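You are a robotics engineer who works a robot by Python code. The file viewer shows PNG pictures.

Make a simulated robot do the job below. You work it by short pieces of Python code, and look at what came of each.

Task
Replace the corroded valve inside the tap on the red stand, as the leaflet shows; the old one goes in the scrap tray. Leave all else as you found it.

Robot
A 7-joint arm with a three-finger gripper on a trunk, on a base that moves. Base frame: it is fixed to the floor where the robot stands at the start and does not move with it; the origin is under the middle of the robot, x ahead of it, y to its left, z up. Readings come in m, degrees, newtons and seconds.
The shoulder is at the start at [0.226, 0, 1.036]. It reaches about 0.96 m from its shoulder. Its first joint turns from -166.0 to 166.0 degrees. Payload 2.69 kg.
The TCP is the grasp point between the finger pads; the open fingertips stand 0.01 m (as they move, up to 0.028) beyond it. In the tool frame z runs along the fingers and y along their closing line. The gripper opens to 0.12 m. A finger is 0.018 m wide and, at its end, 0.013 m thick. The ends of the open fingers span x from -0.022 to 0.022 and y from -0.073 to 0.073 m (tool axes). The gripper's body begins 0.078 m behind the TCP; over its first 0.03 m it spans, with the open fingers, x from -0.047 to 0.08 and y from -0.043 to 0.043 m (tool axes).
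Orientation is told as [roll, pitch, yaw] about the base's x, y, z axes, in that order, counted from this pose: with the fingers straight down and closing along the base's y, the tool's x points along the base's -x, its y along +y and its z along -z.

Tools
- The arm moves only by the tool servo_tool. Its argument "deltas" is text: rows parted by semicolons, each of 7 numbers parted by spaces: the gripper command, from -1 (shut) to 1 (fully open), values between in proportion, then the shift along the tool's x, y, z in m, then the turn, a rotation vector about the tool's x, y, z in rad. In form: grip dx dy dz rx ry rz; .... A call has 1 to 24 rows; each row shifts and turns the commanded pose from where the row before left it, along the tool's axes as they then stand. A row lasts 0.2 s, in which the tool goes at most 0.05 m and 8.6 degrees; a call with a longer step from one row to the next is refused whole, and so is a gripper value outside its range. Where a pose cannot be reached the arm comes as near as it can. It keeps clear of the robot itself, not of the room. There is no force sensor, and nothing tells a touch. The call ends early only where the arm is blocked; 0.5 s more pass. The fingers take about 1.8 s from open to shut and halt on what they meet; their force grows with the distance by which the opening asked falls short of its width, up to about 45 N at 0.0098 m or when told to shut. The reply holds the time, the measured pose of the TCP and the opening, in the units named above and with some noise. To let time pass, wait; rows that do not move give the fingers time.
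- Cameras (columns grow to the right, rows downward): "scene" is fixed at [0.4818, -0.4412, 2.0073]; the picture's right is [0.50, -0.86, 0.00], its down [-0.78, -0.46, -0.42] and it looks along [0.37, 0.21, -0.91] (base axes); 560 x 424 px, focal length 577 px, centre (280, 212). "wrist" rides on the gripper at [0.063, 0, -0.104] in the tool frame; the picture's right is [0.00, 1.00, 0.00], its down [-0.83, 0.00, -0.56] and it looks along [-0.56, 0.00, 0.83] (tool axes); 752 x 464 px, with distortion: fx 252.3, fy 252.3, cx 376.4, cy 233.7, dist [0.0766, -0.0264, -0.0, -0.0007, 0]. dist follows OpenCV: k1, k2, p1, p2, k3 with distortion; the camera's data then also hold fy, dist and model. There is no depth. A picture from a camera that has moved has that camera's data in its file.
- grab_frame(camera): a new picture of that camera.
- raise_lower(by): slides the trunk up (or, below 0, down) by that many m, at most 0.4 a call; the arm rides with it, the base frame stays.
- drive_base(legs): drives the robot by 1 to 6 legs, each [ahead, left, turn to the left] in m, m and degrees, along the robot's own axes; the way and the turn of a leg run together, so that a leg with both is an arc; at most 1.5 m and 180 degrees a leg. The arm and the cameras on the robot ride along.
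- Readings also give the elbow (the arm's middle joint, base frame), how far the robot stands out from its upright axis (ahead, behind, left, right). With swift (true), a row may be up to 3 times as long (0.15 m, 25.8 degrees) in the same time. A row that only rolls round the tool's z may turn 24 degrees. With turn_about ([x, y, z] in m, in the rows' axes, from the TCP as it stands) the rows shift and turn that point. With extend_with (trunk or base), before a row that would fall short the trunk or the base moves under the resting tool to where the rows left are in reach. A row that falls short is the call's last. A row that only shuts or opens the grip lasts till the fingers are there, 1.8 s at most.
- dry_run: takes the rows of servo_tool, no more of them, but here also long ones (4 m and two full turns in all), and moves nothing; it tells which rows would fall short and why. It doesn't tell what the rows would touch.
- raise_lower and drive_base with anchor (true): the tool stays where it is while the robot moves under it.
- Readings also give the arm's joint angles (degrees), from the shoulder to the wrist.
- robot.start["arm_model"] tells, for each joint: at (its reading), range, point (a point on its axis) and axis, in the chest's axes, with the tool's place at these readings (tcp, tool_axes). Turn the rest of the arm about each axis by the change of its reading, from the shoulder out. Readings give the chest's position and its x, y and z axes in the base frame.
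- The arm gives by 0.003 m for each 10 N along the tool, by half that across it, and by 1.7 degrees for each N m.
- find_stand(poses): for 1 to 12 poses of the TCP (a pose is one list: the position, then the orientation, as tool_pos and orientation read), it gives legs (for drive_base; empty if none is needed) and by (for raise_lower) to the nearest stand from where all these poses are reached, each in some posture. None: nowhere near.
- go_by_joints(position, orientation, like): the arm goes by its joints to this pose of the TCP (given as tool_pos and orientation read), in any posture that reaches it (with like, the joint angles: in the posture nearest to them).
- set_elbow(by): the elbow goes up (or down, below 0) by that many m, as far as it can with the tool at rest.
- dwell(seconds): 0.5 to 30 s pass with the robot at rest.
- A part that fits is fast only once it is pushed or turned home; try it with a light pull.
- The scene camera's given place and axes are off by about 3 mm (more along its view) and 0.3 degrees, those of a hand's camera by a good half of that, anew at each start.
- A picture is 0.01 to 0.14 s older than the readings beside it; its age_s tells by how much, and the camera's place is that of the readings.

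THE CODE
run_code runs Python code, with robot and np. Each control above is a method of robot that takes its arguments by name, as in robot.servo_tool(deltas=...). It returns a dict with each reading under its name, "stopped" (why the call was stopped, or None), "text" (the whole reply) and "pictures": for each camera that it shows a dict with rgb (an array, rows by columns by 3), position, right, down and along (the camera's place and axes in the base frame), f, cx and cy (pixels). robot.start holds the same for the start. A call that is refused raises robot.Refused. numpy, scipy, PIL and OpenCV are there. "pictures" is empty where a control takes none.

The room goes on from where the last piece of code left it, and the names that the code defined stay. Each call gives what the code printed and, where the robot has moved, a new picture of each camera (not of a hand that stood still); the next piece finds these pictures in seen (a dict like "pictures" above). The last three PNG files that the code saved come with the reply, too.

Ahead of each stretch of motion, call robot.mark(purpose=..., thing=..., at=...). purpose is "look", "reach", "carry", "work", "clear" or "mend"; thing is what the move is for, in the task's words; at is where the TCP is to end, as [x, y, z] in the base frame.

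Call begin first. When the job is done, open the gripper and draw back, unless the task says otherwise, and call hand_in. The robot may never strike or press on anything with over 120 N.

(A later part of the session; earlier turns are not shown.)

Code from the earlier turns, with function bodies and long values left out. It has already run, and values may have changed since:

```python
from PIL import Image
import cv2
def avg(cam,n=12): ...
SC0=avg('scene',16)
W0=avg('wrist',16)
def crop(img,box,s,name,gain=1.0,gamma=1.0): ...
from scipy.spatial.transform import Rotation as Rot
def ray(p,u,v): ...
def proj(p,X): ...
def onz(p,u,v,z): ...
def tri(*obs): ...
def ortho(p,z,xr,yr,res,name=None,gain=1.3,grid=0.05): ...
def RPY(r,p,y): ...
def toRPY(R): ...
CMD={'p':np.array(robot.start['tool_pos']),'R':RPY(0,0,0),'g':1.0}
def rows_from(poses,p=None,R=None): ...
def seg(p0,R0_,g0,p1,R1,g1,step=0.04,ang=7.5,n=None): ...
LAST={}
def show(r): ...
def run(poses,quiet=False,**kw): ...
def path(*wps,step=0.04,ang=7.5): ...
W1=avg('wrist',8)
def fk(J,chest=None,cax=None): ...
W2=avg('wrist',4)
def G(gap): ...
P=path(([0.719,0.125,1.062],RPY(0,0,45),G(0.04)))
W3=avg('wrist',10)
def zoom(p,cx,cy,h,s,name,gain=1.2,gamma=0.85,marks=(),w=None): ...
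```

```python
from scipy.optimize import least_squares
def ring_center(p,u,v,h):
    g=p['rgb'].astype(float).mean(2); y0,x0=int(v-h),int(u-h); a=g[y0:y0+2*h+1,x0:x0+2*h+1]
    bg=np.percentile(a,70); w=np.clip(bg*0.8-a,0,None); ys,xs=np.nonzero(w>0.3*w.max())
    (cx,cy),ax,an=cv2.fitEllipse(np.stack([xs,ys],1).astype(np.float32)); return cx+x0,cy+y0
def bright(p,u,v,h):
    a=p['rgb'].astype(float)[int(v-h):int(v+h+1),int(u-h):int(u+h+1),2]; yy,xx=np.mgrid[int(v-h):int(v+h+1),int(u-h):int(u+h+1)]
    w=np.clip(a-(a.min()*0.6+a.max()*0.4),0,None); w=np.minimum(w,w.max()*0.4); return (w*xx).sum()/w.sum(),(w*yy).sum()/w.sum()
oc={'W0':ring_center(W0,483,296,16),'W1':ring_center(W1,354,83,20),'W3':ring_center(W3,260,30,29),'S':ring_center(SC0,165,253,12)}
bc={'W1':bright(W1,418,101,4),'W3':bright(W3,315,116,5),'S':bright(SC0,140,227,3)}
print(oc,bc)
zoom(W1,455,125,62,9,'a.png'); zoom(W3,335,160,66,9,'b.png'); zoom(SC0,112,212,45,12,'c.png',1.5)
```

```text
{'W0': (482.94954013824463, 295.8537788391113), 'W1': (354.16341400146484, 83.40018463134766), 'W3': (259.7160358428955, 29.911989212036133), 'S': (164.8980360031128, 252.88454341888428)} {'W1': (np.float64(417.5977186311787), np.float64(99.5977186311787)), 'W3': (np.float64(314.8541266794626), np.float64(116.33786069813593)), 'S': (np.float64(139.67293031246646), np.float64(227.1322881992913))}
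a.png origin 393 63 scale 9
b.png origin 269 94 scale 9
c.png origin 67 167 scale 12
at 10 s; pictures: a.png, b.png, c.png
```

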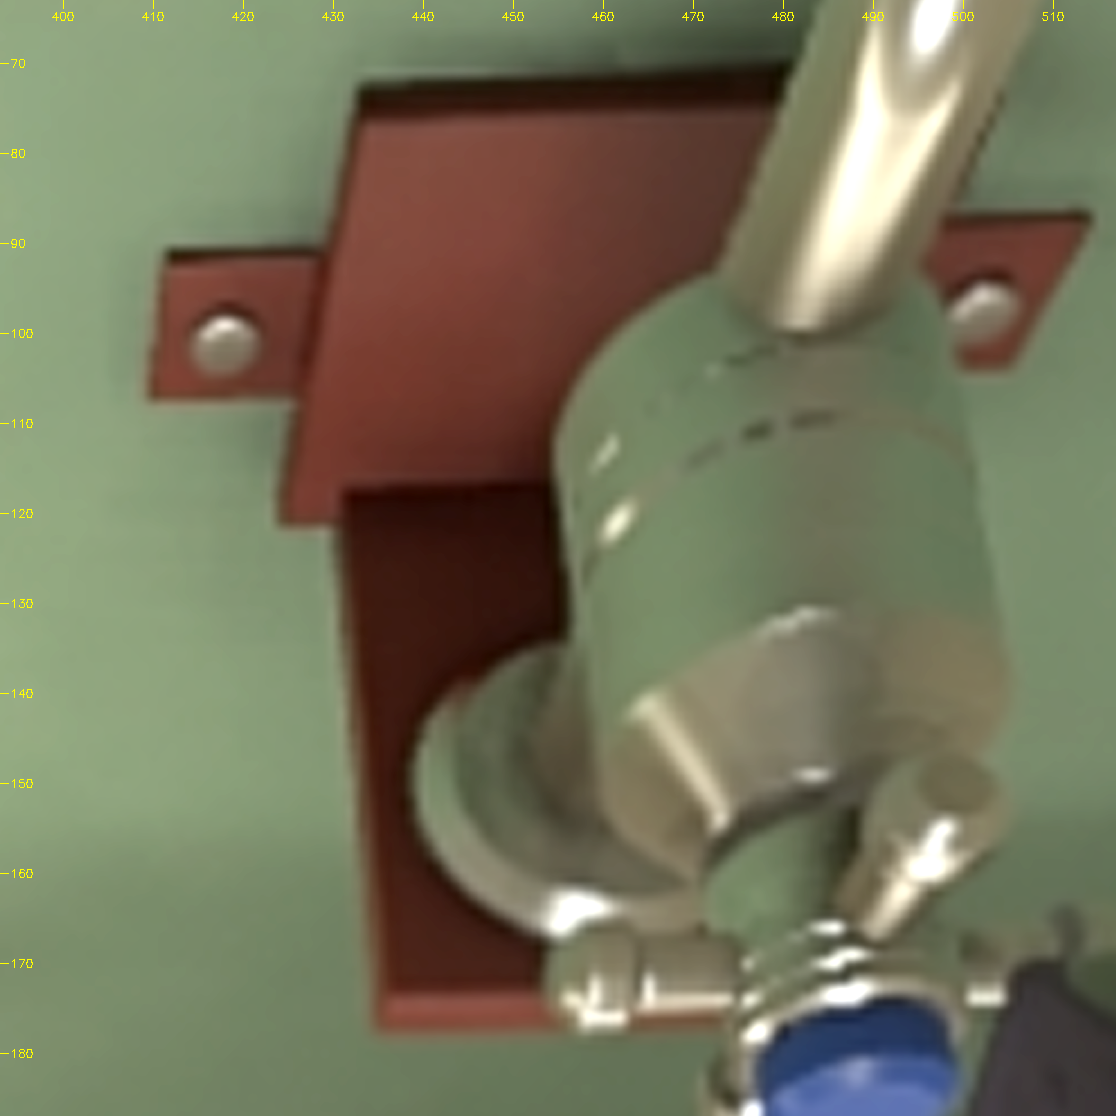

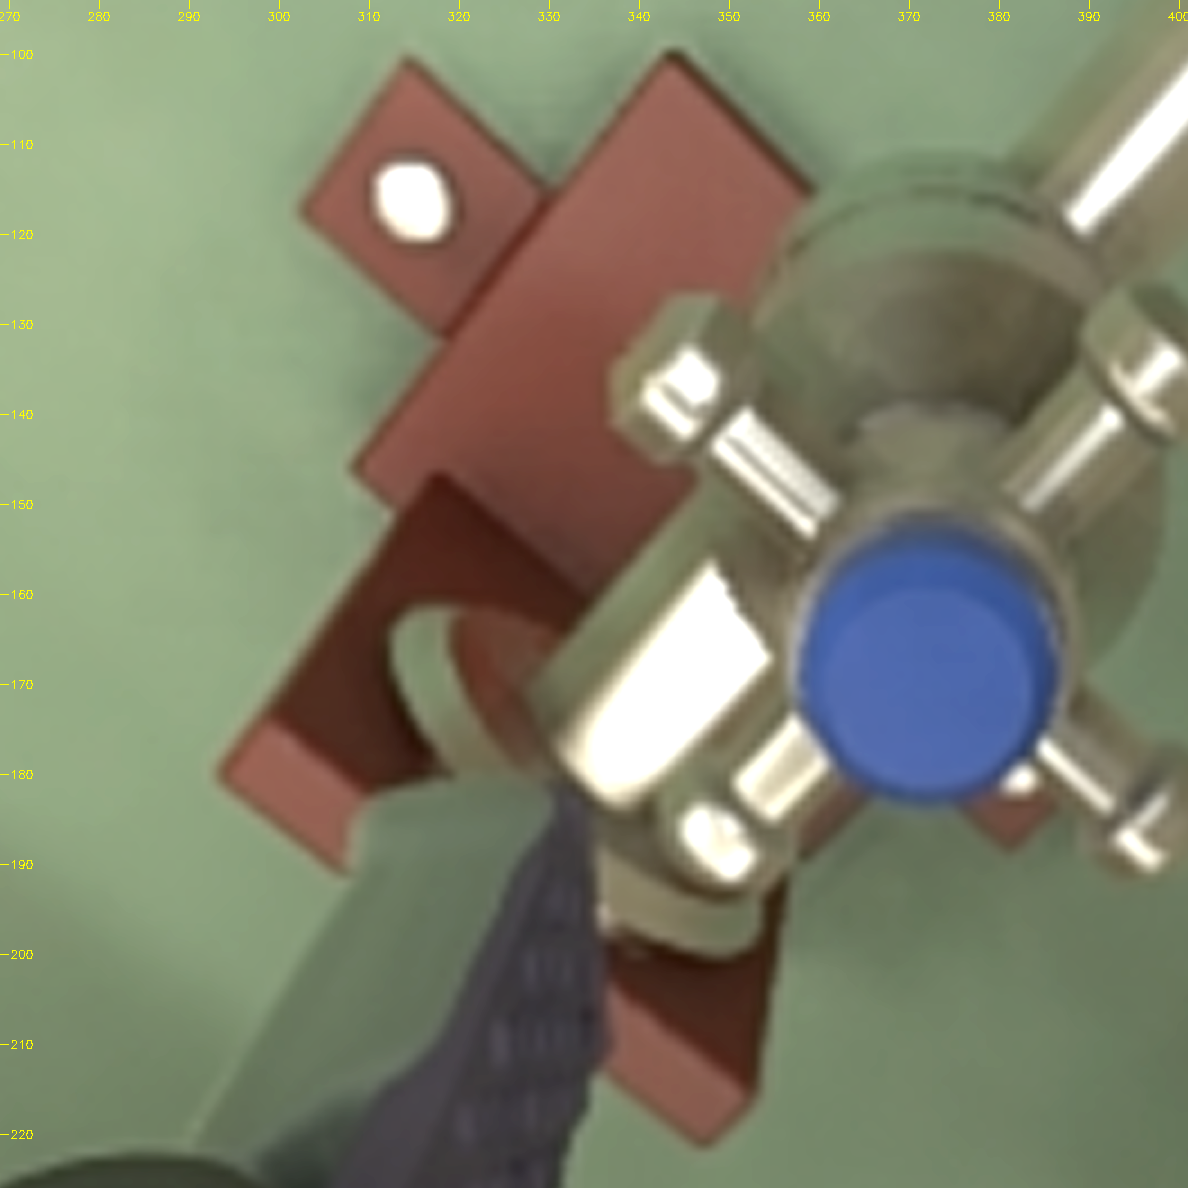

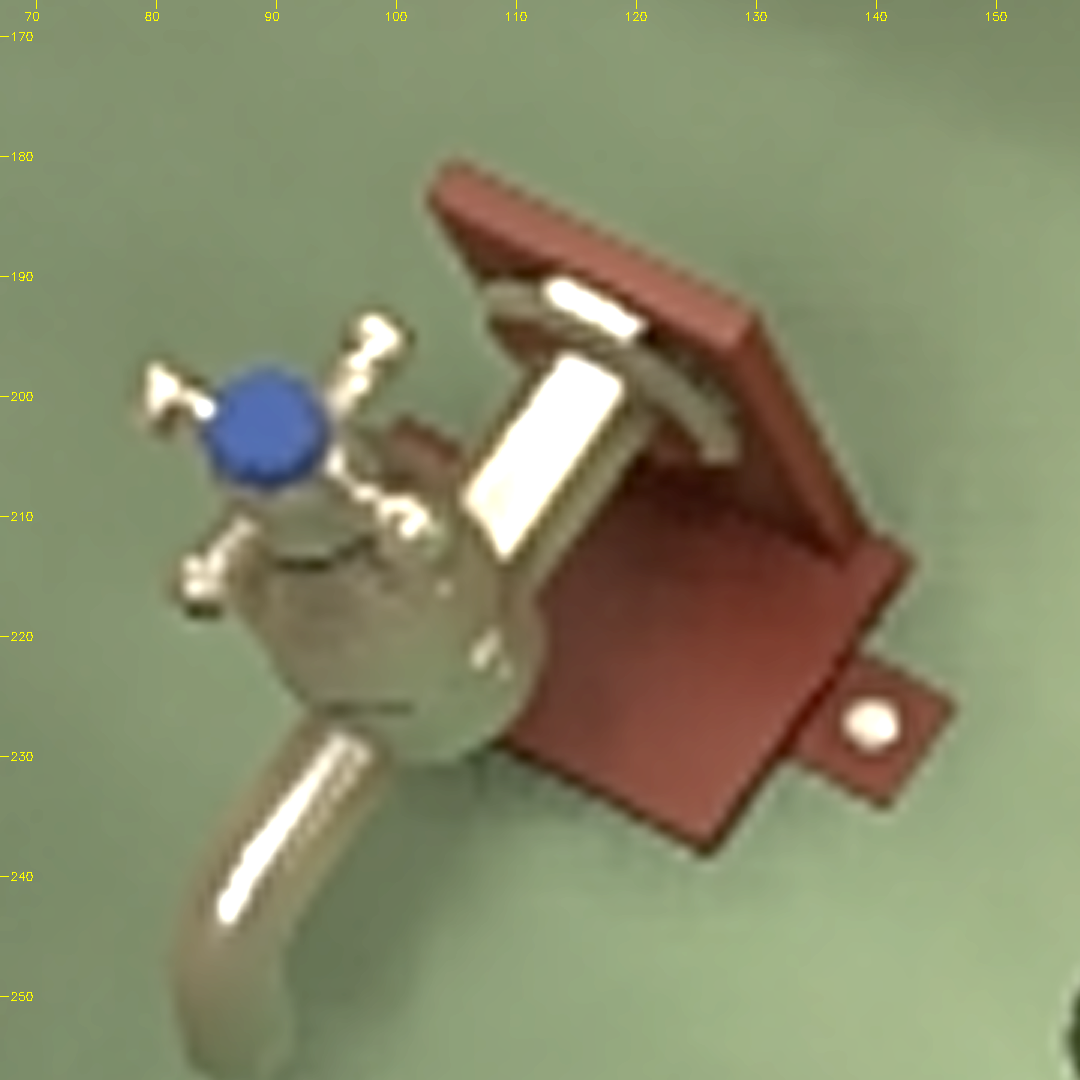

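```python
KW=dict(f=252.3,fy=252.3,cx=376.4,cy=233.7,dist=np.array([0.0766,-0.0264,0,-0.0007,0]))
a_=np.radians(33.8); C0=np.array([[0,1,0],[-np.cos(a_),0,-np.sin(a_)],[-np.sin(a_),0,np.cos(a_)]]).T  # cols right,down,along in tool
m0=np.array([0.063,0,-0.104])
def camfrom(p,R,m,C,rgb=None):
    A=R@C; return dict(KW,position=p+R@m,right=A[:,0],down=A[:,1],along=A[:,2],rgb=rgb)
VIEWS={'W0':(np.array([0.4808,-0.1853,1.040]),RPY(0,0,0)),
       'W1':(np.array([0.6196,0.0175,1.080]),RPY(0.05,-35.85,0)),
       'W3':(np.array([0.7183,0.1266,1.0607]),RPY(-0.1,-0.1,45.3))}
OBS={'oring':oc,
 'cap':{'W1':(488.0,187.6),'W3':(372.1,170.6),'S':(88.9,202.0)},
 'bolt':{'W1':(418,101.3),'W3':(314.85,116.3),'S':(139.7,227.1)},
 'baseFR':{'W1':(432.8,76.3),'W3':(343.3,100.2),'S':(125.6,237.3)},
 'baseBR':{'W1':(423.8,121.3),'W3':(307.8,146.0),'S':(142.5,213.0)},
 'earF':{'W1':(411.2,92.3),'W3':(314.2,100.3),'S':(140.9,234.2)},
 'earB':{'W1':(409.2,107.4),'W3':(302.1,117.3),'S':(146.8,225.7)},
 'topFR':{'W1':(435.5,173.2),'W3':(298.8,173.6),'S':(127.9,196.4)},
 'topBR':{'W1':(434.5,177.9),'W3':(292.9,180.2),'S':(130.0,192.6)},
 'topBL':{'W3':(347.3,222.0),'S':(104.6,179.8)},
 'topFL':{'W3':(353.0,216.0),'S':(102.4,183.5)},
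 'pin':{'W0':(257.8,338.4),'S':(339.1,304.8),'W1':(87.0,139.0)},
 'redbtn':{'S':(318.7,246.3),'W1':(206.6,171.0)},
}
FING=[(0.1203,-1,0.009,(244.2,194.8)),(0.1203,-1,-0.009,(254.8,227.2)),(0.1203,1,0.022,(506.0,169.7)),(0.1203,1,0.004,(494.8,205.8)),(0.1203,1,-0.004,(490.3,219.8)),(0.1203,1,-0.022,(482,248.6)),
      (0.0403,-1,0.009,(334.3,181.5)),(0.0403,-1,-0.009,(336.9,211.5)),(0.0403,1,0.022,(411.4,157.6)),(0.0403,1,0.004,(408.8,190.6)),(0.0403,1,-0.004,(407.6,203.5)),(0.0403,1,-0.022,(405.4,230.8))]
def bundle(VIEWS,OBS,verbose=True):
    vn=list(VIEWS); ln=list(OBS)
    def unpack(x):
        m=m0+x[0:3]; C=Rot.from_rotvec(x[3:6]).as_matrix()@C0
        S=dict(SC0); Rs=Rot.from_rotvec(x[9:12]).as_matrix(); S['position']=SC0['position']+x[6:9]
        for k in('right','down','along'): S[k]=Rs@SC0[k]
        cams={'S':S}; i=15; poses={}
        for v in vn:
            p,R=VIEWS[v]; poses[v]=(p+x[i:i+3],Rot.from_rotvec(x[i+3:i+6]).as_matrix()@R); cams[v]=camfrom(*poses[v],m,C); i+=6
        L={l:x[i+3*j:i+3*j+3] for j,l in enumerate(ln)}
        return m,C,cams,L,poses
    def res(x):
        m,C,cams,L,_=unpack(x); r=[x[0:3]/0.002,x[3:6]/np.radians(0.3),x[6:9]/0.003,x[9:12]/np.radians(0.3),[(x[12]-0.010)/0.0005,(x[13]-0.027)/0.002,x[14]/0.0004]]
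        for k in range(len(vn)): r+= [x[15+6*k:18+6*k]/0.0007,x[18+6*k:21+6*k]/np.radians(0.12)]
        for l in ln:
            for v,uv in OBS[l].items(): r.append((proj(cams[v],L[l])-uv)/0.4)
        ct=camfrom(np.zeros(3),np.eye(3),m,C)
        for gap,s,xx,uv in FING: r.append((proj(ct,[xx,s*(gap/2+x[14]),x[12] if gap>0.1 else x[13]])-uv)/0.7)
        return np.concatenate(r)
    x0=np.zeros(15+6*len(vn)); x0[12:14]=0.01,0.027
    c0=unpack(np.r_[x0,np.zeros(3*len(ln))])[2]
    x0=np.r_[x0,np.concatenate([tri(*[(c0[v],*uv) for v,uv in OBS[l].items()])[0] for l in ln])]
    s=least_squares(res,x0,x_scale=1e-3,loss='soft_l1'); x=s.x; m,C,cams,L,poses=unpack(x)
    if verbose:
        print('cost',s.cost,'mount',m,np.degrees(x[3:6]),'scene',x[6:9],np.degrees(x[9:12]),'tips',x[12:15])
        for k,v in enumerate(vn): print(v,x[15+6*k:18+6*k]*1000,np.degrees(x[18+6*k:21+6*k]))
        for l in ln: print(l,L[l],[np.round(proj(cams[v],L[l])-uv,1).tolist() for v,uv in OBS[l].items()])
        print(np.round(s.fun[-24:]*0.7,1))
    return m,C,cams,L,poses
MM,CC,CAMS,LM,POSES=bundle(VIEWS,OBS)
```

```text
cost 7.524489970112629 mount [ 0.062   0.0018 -0.1018] [-0.1088 -0.0486 -0.3367] scene [-0.0015 -0.0001 -0.0002] [-0.085   0.2303 -0.0458] tips [0.0098 0.0274 0.0001]
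W0 [ 0.2924 -0.0407  0.0206] [ 0.0157 -0.025  -0.0172]
W1 [-0.2914 -0.0832 -0.0551] [-0.0482  0.0318  0.0312]
W3 [0.0717 0.1322 0.0471] [ 0.0368  0.0069 -0.0234]
oring [ 0.7367 -0.0068  0.8505] [[-0.1, 0.2], [-0.3, 0.1], [0.3, 0.0], [-0.0, -0.0]]
cap [0.7154 0.1232 1.004 ] [[-0.1, -0.0], [-0.0, -0.0], [-0.2, -0.2]]
bolt [0.7573 0.0731 0.8547] [[-0.1, 0.0], [0.1, 0.1], [0.0, 0.1]]
baseFR [0.7227 0.0844 0.8563] [[0.3, 0.0], [-0.1, -0.1], [0.2, -0.0]]
baseBR [0.7877 0.0865 0.8568] [[0.2, 0.1], [-0.0, -0.1], [0.2, 0.0]]
earF [0.746  0.063  0.8526] [[-0.1, -0.1], [-0.1, 0.0], [-0.3, -0.3]]
earB [0.7691 0.0637 0.8518] [[-0.0, -0.1], [-0.1, -0.0], [-0.1, -0.3]]
topFR [0.7796 0.0945 0.9453] [[0.2, -0.0], [-0.1, -0.1], [0.0, -0.1]]
topBR [0.7876 0.0946 0.947 ] [[-0.1, 0.0], [0.0, 0.1], [-0.0, 0.3]]
topBL [0.7847 0.1569 0.9487] [[0.0, 0.1], [0.1, 0.3]]
topFL [0.7762 0.1565 0.9475] [[-0.0, 0.1], [0.0, 0.1]]
pin [ 0.8156 -0.3834  0.8736] [[0.1, -0.0], [0.1, 0.2], [0.0, 0.1]]
redbtn [ 0.9125 -0.2849  0.8575] [[-0.0, -0.1], [-0.0, -0.0]]
[-0.   0.2 -0.3 -0.1 -0.  -0.1 -0.1 -0.1  0.1 -0.  -0.1 -0.5  0.2  0.3  0.4 -0.3  0.2  0.3 -0.1  0.2  0.   0.3 -0.  -0.5]
at 10 s; pictures: none, as the robot has not moved
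```

```python
def cal(p,pos=None,R=None):
    if pos is None:
        r=LAST['r']; pos=np.array(r['tool_pos']); R=RPY(*r['orientation'])
    return camfrom(pos,R,MM,CC,p['rgb'])
c1=dict(CAMS['W1'],rgb=W1['rgb']); c3=dict(CAMS['W3'],rgb=W3['rgb']); c0=dict(CAMS['W0'],rgb=W0['rgb']); SCAM=dict(CAMS['S'])
AX=LM['cap'][:2].copy()
def circ(c,r,z,n=72):
    t=np.linspace(0,2*np.pi,n,endpoint=False); return np.stack([c[0]+r*np.cos(t),c[1]+r*np.sin(t),np.full(n,z)],1)
def front(cam,u,v,r,ax=None):
    ax=AX if ax is None else ax
    o,d=ray(cam,u,v); a=d[:2]@d[:2]; b=2*d[:2]@(o[:2]-ax); c=(o[:2]-ax)@(o[:2]-ax)-r*r
    t=(-b-np.sqrt(b*b-4*a*c))/(2*a); return o+t*d
def tang(cam,u,v,ax=None):
    ax=AX if ax is None else ax
    o,d=ray(cam,u,v); t=d[:2]@(ax-o[:2])/(d[:2]@d[:2]); X=o+t*d; return round(float(np.linalg.norm(X[:2]-ax)),4),round(float(X[2]),4)
print('cap sides',tang(c1,477,181),tang(c1,499.3,181),tang(c3,357.8,168),tang(c3,386.6,168))
print('cover sides',tang(c1,457.5,128),tang(c1,459.5,146),tang(c1,501,112),tang(c1,505,137),tang(c1,454.5,113))
print('cap front lower',front(c1,489,173.8,0.0092),'upper',front(c1,490,180.3,0.0092))
print('cover front',front(c1,484,109,0.0195),front(c1,484,131,0.0195),front(c1,484,100.5,0.02),front(c1,484,150,0.0095))
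for uv in [(345,136),(397.5,135),(349.5,186),(396.5,184.5)]: print(onz(c3,*uv,0.988)-np.r_[AX,0])
print(tri((c3,345,136),(c1,458.5,171.3)),tri((c3,397.5,135),(c1,497,154.5)))
rings=[(0.0075,1.004),(0.0092,1.002),(0.0092,0.9955),(0.0108,0.9955),(0.0195,0.955),(0.0195,0.932)]
zoom(c1,482,145,55,10,'a.png',marks=[proj(c1,circ(AX,*q)) for q in rings])
zoom(c3,372,155,50,10,'b.png',marks=[proj(c3,circ(AX,*q)) for q in rings])
zoom(c0,645,370,45,11,'c.png',marks=[proj(c0,circ(AX,*q)) for q in rings])
```

```text
cap sides (0.0082, 0.9948) (0.0099, 1.0001) (0.0093, 1.0047) (0.0095, 1.0024)
cover sides (0.0194, 0.9287) (0.0196, 0.9514) (0.0214, 0.9273) (0.0207, 0.9567) (0.0206, 0.9085)
cap front lower [0.7063 0.1215 0.9953] upper [0.7064 0.1214 1.002 ]
cover front [0.696  0.1211 0.9317] [0.6966 0.1182 0.9566] [0.6954 0.1221 0.9221] [0.7063 0.1205 0.9696]
[ 0.0006 -0.0248  0.988 ]
[-0.0244 -0.0012  0.988 ]
[0.0244 0.0006 0.988 ]
[-0.0011  0.0239  0.988 ]
(array([0.7166, 0.0986, 0.9855]), [0.0, 0.0]) (array([0.6911, 0.1226, 0.9865]), [0.3, 0.3])
a.png origin 427 90 scale 10
b.png origin 322 105 scale 10
c.png origin 600 325 scale 11
at 10 s; pictures: a.png, b.png, c.png
```

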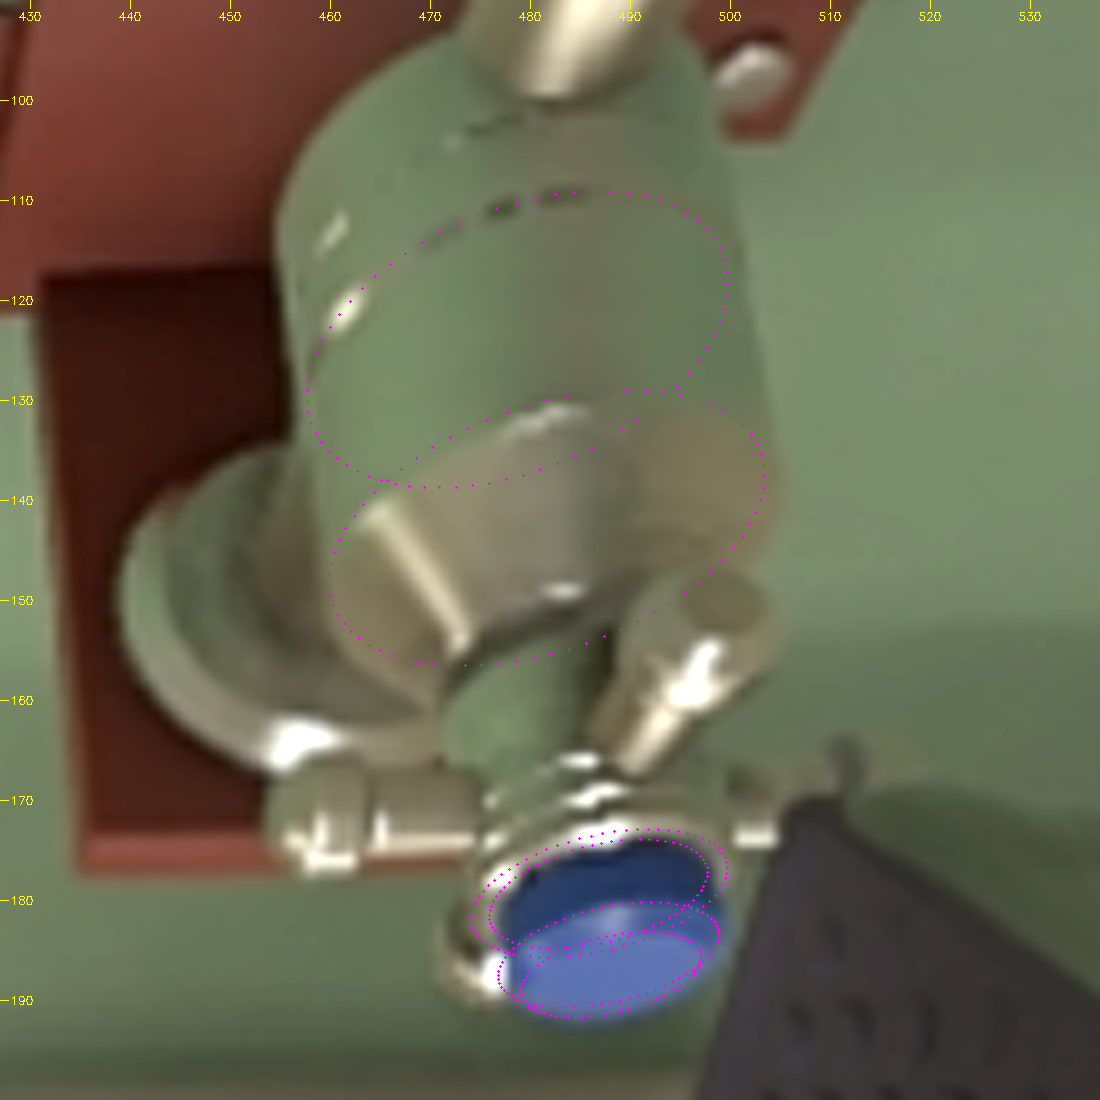

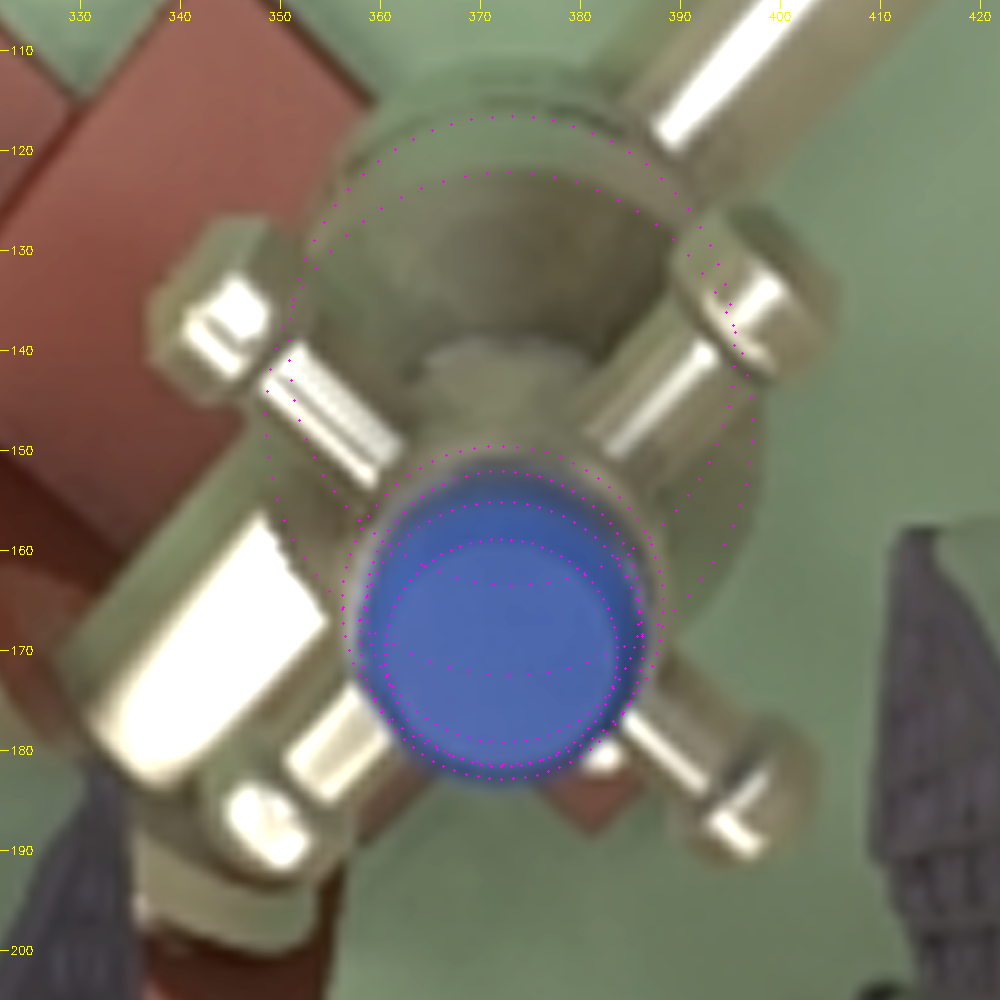

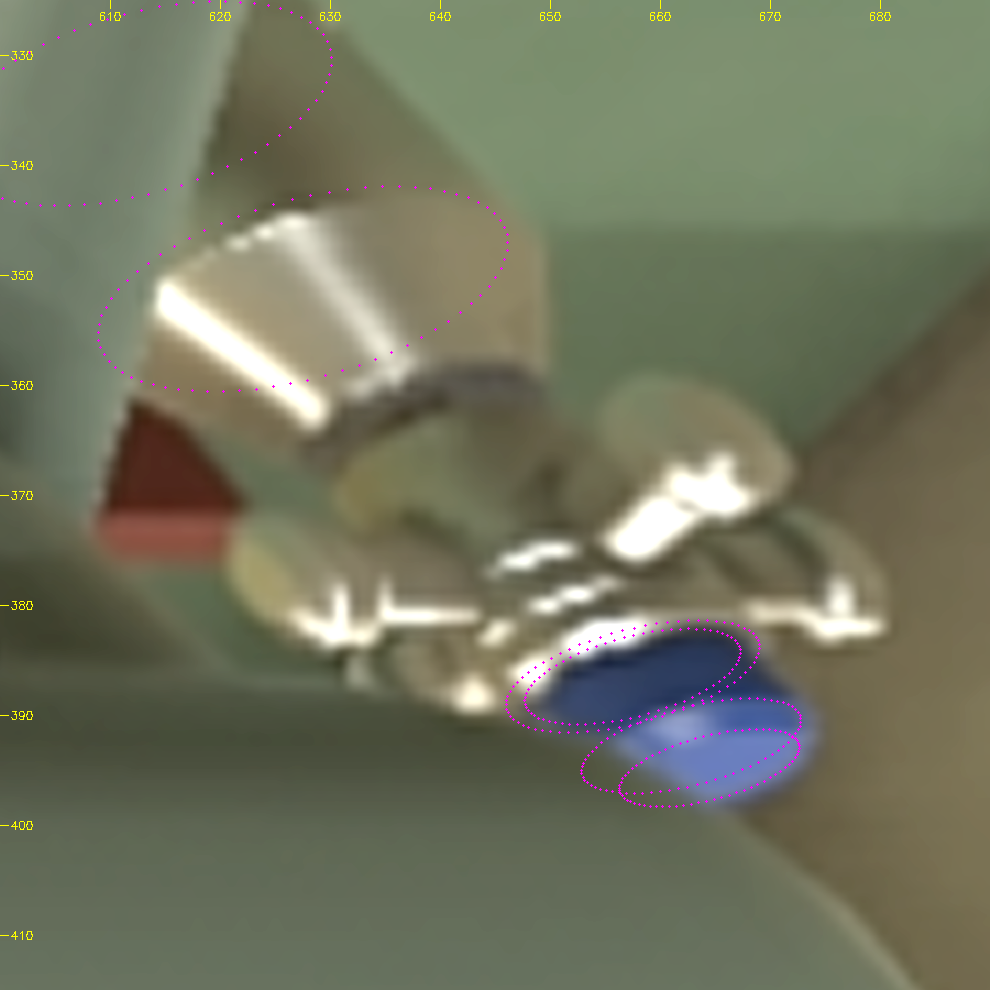

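```python
CMD['p'],CMD['R']=POSES['W3'][0].copy(),POSES['W3'][1].copy()
TC=camfrom(np.zeros(3),np.eye(3),MM,CC)   # camera in tool frame
def ydir(R): return R[:,1]
Rc=RPY(0,0,47)
pc=np.r_[AX,1.0248]-0.0004*ydir(Rc)
robot.mark(purpose='reach',thing='blue cap of the tap',at=pc.tolist())
r=run(path((pc,Rc,G(0.028),{'step':0.012})))
def view(n=6): return cal(avg('wrist',n))
def viewc(n=6): return cal(avg('wrist',n),CMD['p'],CMD['R'])
c4=viewc()
rings=[(0.0075,1.004),(0.0094,1.002),(0.0094,0.9955)]
zoom(c4,372,190,60,9,'a.png',marks=[proj(c4,circ(AX,*q)) for q in rings])
```

```text
t 11.3 pos [0.7152, 0.1231, 1.0256] ori [0.0, -0.2, 46.9] gap 0.0275 stopped None
   err mm [-0.4922  0.2054  0.8   ] cmd [0.7157 0.1229 1.0248] [ 0.  0. 47.] g -0.533
   J [-84.4, 107.9, 71.3, 99.5, 68.7, 104.4, 112.3] elbow [0.3811, 0.2121, 1.1558] trunk [-0.614, -0.001]
a.png origin 312 130 scale 9
at 11 s; pictures: scene, wrist, a.png
```

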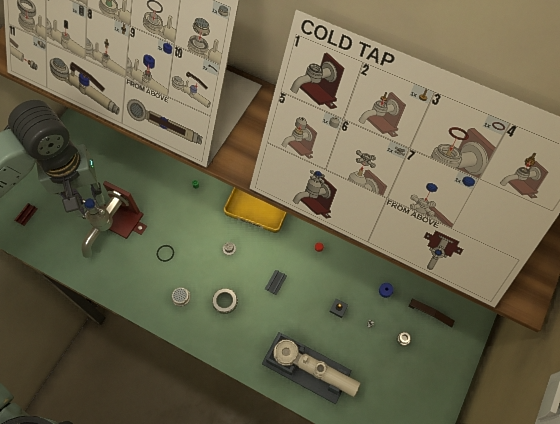

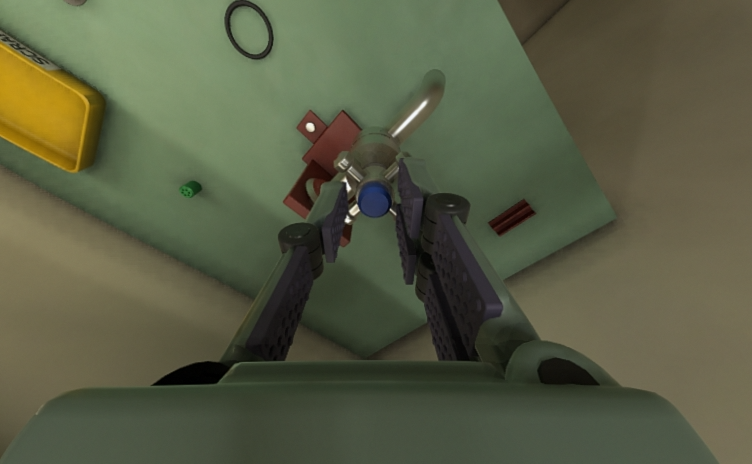

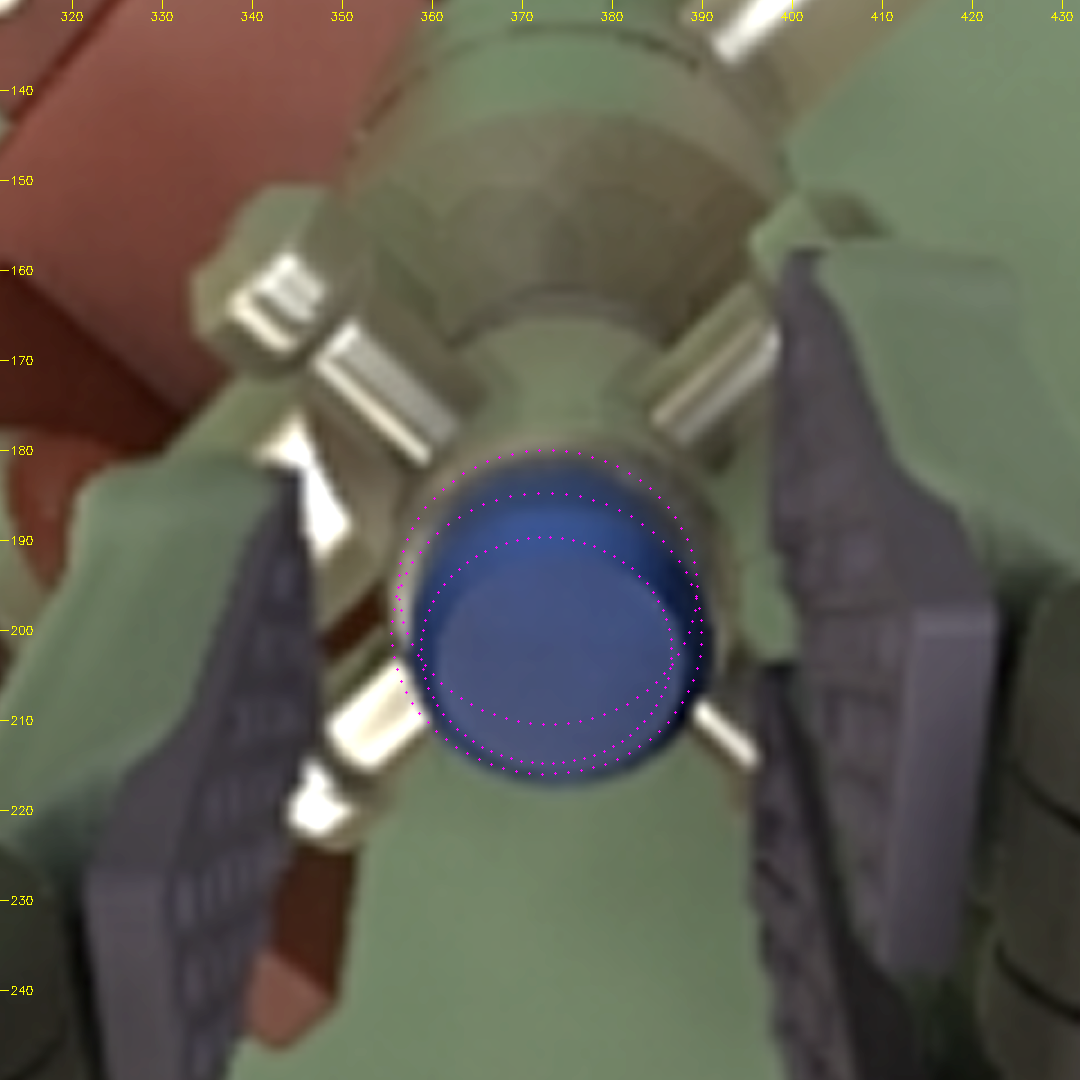

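```python
def tl(dx=0,dy=0,dz=0): return CMD['p']+CMD['R']@np.array([dx,dy,dz])
def up(dz): return CMD['p']+np.array([0,0,dz])
robot.mark(purpose='reach',thing='blue cap of the tap',at=tl(-0.0005,0.0006).tolist())
r=run(path((tl(-0.0005,0.0006),None,G(0.022),{'n':1}),(None,None,G(0.010),{'n':1})))
cA=viewc(); CAPG=dict(p=CMD['p'].copy(),R=CMD['R'].copy(),meas=r['tool_pos'])
robot.mark(purpose='work',thing='blue cap of the tap',at=up(0.005).tolist())
r=run(path((up(0.005),None,None,{'n':3})))
cB=viewc()
zoom(cA,372,190,60,7,'a.png'); zoom(cB,372,190,60,7,'b.png')
```

```text
t 12.8 pos [0.7149, 0.1232, 1.0255] ori [0.1, -0.2, 46.9] gap 0.0186 stopped None
   err mm [-0.6944 -0.4694  0.7   ] cmd [0.7156 0.1237 1.0248] [ 0.  0. 47.] g -0.833
   J [-84.4, 108.0, 71.3, 99.6, 68.7, 104.5, 112.3] elbow [0.3811, 0.2121, 1.1558] trunk [-0.614, -0.001]
t 13.7 pos [0.7151, 0.1222, 1.0307] ori [0.0, -0.2, 46.9] gap 0.0186 stopped None
   err mm [-0.4944 -1.4694  0.9   ] cmd [0.7156 0.1237 1.0298] [ 0.  0. 47.] g -0.833
   J [-84.5, 108.3, 70.8, 99.3, 68.3, 104.9, 112.4] elbow [0.3815, 0.2111, 1.1615] trunk [-0.614, -0.001]
a.png origin 312 130 scale 7
b.png origin 312 130 scale 7
at 14 s; pictures: scene, wrist, a.png, b.png
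```

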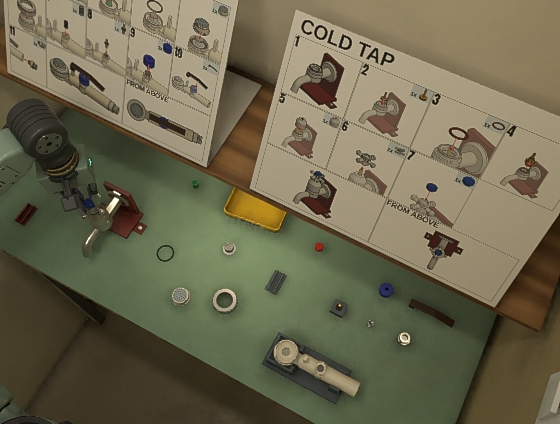

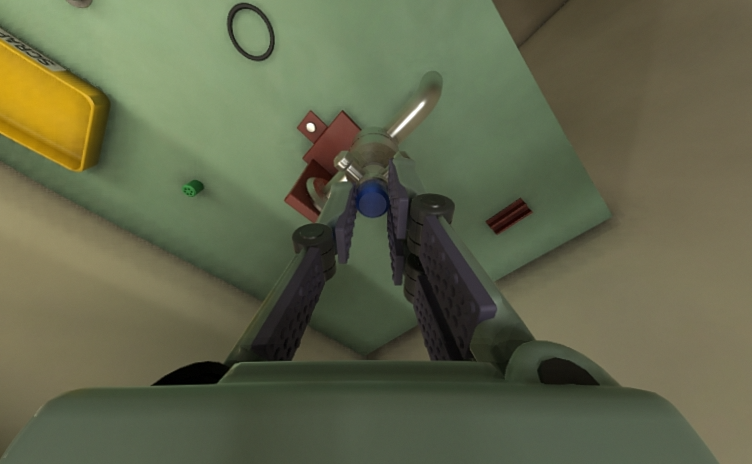

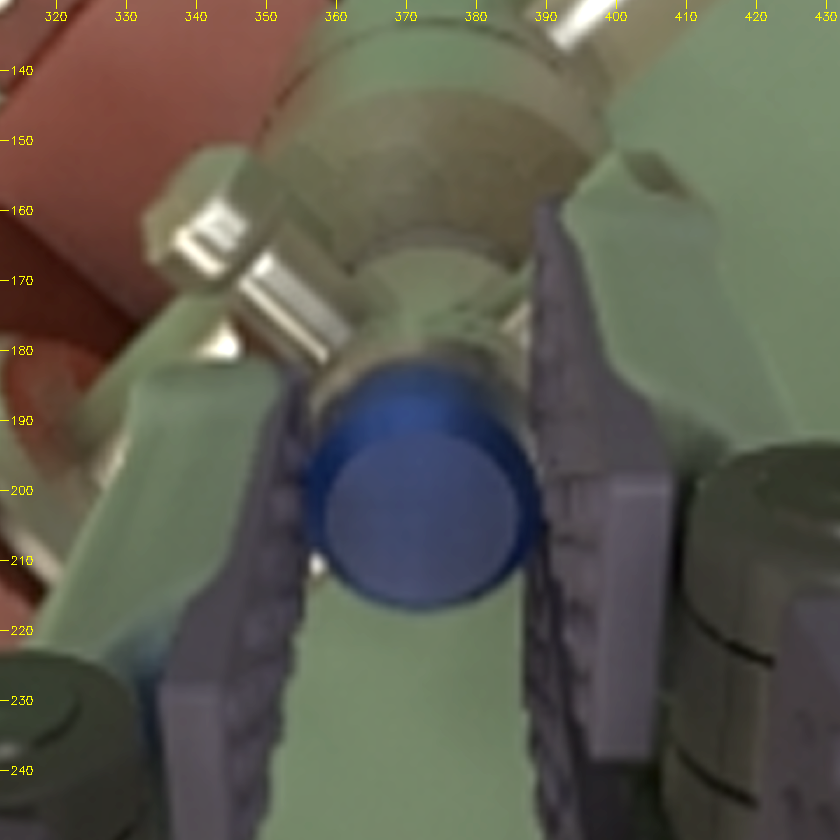

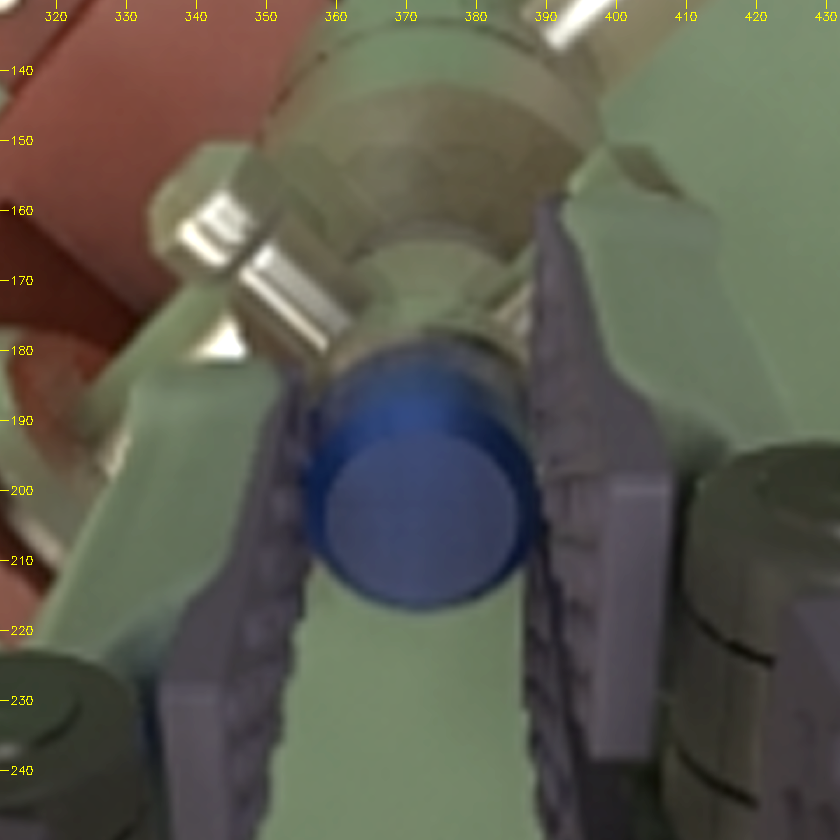

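```python
def patch(cam,X,half,res):
    n=int(half/res); g=np.arange(-n,n+1)*res
    A,B=np.meshgrid(g,g,indexing='xy')
    Pw=np.stack([X[0]+A,X[1]+B,np.full_like(A,X[2])],-1)
    if ((X-cam['position'])@cam['along'])<0.03: return None
    uv=proj(cam,Pw).astype(np.float32)
    H,Wd=cam['rgb'].shape[:2]
    if uv[...,0].min()<1 or uv[...,1].min()<1 or uv[...,0].max()>Wd-2 or uv[...,1].max()>H-2: return None
    im=cv2.remap(cam['rgb'],uv[...,0],uv[...,1],cv2.INTER_CUBIC).astype(np.float32)+4
    s=im.sum(2)
    return im,s
def feat(pt,kind):
    im,s=pt
    return ((im[...,0]-im[...,1])/s if kind=='r' else np.log(s)).astype(np.float32)
TRK={'oring':(LM['oring'],0.023,'l'),'ear':(np.array([0.7565,0.0690,0.8523]),0.015,'r'),'baseFR':(LM['baseFR'],0.008,'r'),'baseBR':(LM['baseBR'],0.005,'r'),
     'topR':(LM['topBR']+[-0.001,0.001,0],0.006,'r'),'topL':(LM['topBL']+[-0.001,-0.001,0],0.006,'r')}
Xg,e=tri((c3,206.5,179.5),(c1,379.3,174.6)); print('green',Xg,e); TRK['green']=(Xg,0.007,'r')
Xr,e=tri((c3,506,196.5),(SCAM,25.3,213.5)); print('rack',Xr,e); TRK['rack']=(Xr,0.03,'r')
REFS={k:[] for k in TRK}
def addref(cam,names):
    for k in names:
        X,h,kind=TRK[k]; pt=patch(cam,X,h,0.0002)
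        if pt is not None: REFS[k].append((cam['position'].copy(),feat(pt,kind)))
addref(c3,['oring','ear','baseFR','baseBR','topR','topL','green','rack']); addref(c1,['oring','ear','baseFR'])
def locate(rgb,p,R,verbose=True,sp=0.001,sr=0.2,minc=0.88,skip=()):
    cam=camfrom(p,R,MM,CC,rgb); obs=[]
    for k,(X,h,kind) in TRK.items():
        if not REFS[k] or k in skip: continue
        mg=0.005; pt=patch(cam,X,h+mg,0.0002)
        if pt is None: continue
        d=cam['position']-X; d/=np.linalg.norm(d)
        ref=max(REFS[k],key=lambda q:(q[0]-X)@d/np.linalg.norm(q[0]-X))[1]
        f=feat(pt,kind); cc=cv2.matchTemplate(f,ref,cv2.TM_CCOEFF_NORMED); iy,ix=np.unravel_index(cc.argmax(),cc.shape)
        if cc.max()<minc or min(iy,ix)==0 or iy==cc.shape[0]-1 or ix==cc.shape[1]-1: continue
        sx=0.5*(cc[iy,ix-1]-cc[iy,ix+1])/(cc[iy,ix-1]-2*cc[iy,ix]+cc[iy,ix+1]); sy=0.5*(cc[iy-1,ix]-cc[iy+1,ix])/(cc[iy-1,ix]-2*cc[iy,ix]+cc[iy+1,ix])
        sh=np.array([ix+sx-(cc.shape[1]-1)/2,iy+sy-(cc.shape[0]-1)/2,0])*0.0002
        obs.append((k,X,proj(cam,X+sh),cc.max()))
    def res(x):
        c=camfrom(p+x[:3],Rot.from_rotvec(x[3:]).as_matrix()@R,MM,CC)
        return np.concatenate([x[:3]/sp,x[3:]/np.radians(sr)]+[(proj(c,X)-uv)/0.25 for k,X,uv,_ in obs])
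    s=least_squares(res,np.zeros(6),x_scale=1e-3,loss='soft_l1'); x=s.x
    p2,R2=p+x[:3],Rot.from_rotvec(x[3:]).as_matrix()@R
    if verbose: print('loc',p2,toRPY(R2).round(2),'d mm',(x[:3]*1000).round(1),[(o[0],round(float(o[3]),2),round(float(np.linalg.norm(s.fun[6+2*i:8+2*i])*0.25),1)) for i,o in enumerate(obs)])
    c=camfrom(p2,R2,MM,CC,rgb); c['tp']=p2; c['tR']=R2
    return c
c4=locate(c4['rgb'],pc,Rc); cA=locate(cA['rgb'],CAPG['p'],Rc); cB=locate(cB['rgb'],CMD['p'],Rc,sp=0.002)
zoom(cB,372,175,35,12,'a.png',1.4,0.8)
```

```text
green [0.9051 0.0268 0.8645] [0.2, 0.2]
rack [0.6557 0.302  0.8658] [0.7, 0.7]
loc [0.7159 0.1215 1.0257] [ 0.18 -0.12 47.01] d mm [ 0.2 -1.4  0.9] [('ear', 1.0, 0.1), ('baseFR', 1.0, 0.3), ('baseBR', 1.0, 0.1), ('topR', 1.0, 0.3), ('topL', 0.97, 0.2), ('green', 0.95, 0.1), ('rack', 0.96, 0.4)]
loc [0.7154 0.1218 1.0257] [ 0.24 -0.1  47.02] d mm [-0.2 -1.9  0.9] [('ear', 1.0, 0.2), ('baseFR', 1.0, 0.3), ('baseBR', 1.0, 0.1), ('topR', 1.0, 0.2), ('green', 0.95, 0.1), ('rack', 0.96, 0.4)]
loc [0.7144 0.1213 1.0309] [ 0.18 -0.1  47.03] d mm [-1.1 -2.4  1.1] [('ear', 1.0, 0.2), ('baseFR', 1.0, 0.2), ('baseBR', 1.0, 0.1), ('topR', 1.0, 0.2), ('green', 0.95, 0.1), ('rack', 0.97, 0.2)]
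a.png origin 337 140 scale 12
at 14 s; pictures: a.png
```

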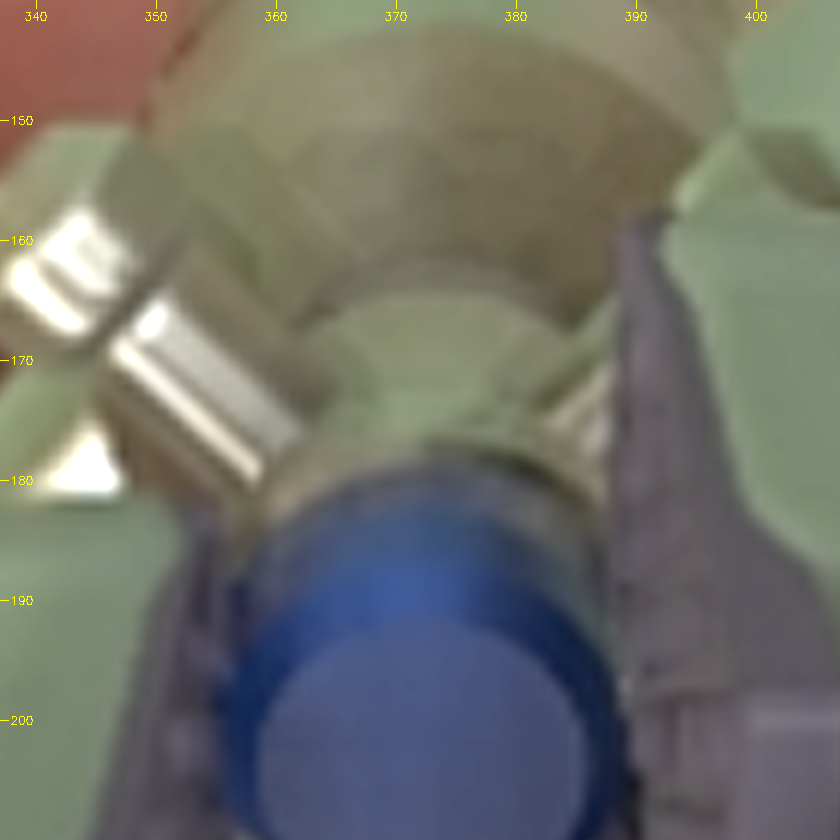

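```python
zoom(c1,207,171,14,30,'a.png',1.3); zoom(SCAM,319,247,12,30,'b.png',1.5); 
print(tri((c1,432.9,72.2),(c3,344.2,99.2)), onz(c1,432.9,72.2,0.849), onz(c1,432.9,72.2,0.850), LM['baseFR'])
print(onz(c1,411.3,90.3,0.849),onz(c1,411.3,90.3,0.850),LM['earF'])
def height_at(cam,u,v,xy):
    o,d=ray(cam,u,v); t=d[:2]@(np.array(xy[:2])-o[:2])/(d[:2]@d[:2]); return (o+t*d)[2]
print('bench',height_at(c1,432.9,72.2,LM['baseFR']),height_at(c1,411.3,90.3,LM['earF']))
X=LM['redbtn']
zoom(c1,207,171,14,30,'c.png',1.3,marks=[proj(c1,circ(X,0.0094,z)) for z in (0.849,0.8585)])
```

```text
a.png origin 193 157 scale 30
b.png origin 307 235 scale 30
(array([0.7223, 0.0846, 0.8507]), [0.1, 0.1]) [0.7236 0.0849 0.849 ] [0.7228 0.0847 0.85  ] [0.7227 0.0844 0.8563]
[0.7465 0.0634 0.849 ] [0.7457 0.0633 0.85  ] [0.746  0.063  0.8526]
bench 0.8501785611088333 0.8497351930627404
c.png origin 193 157 scale 30
at 14 s; pictures: a.png, b.png, c.png
```

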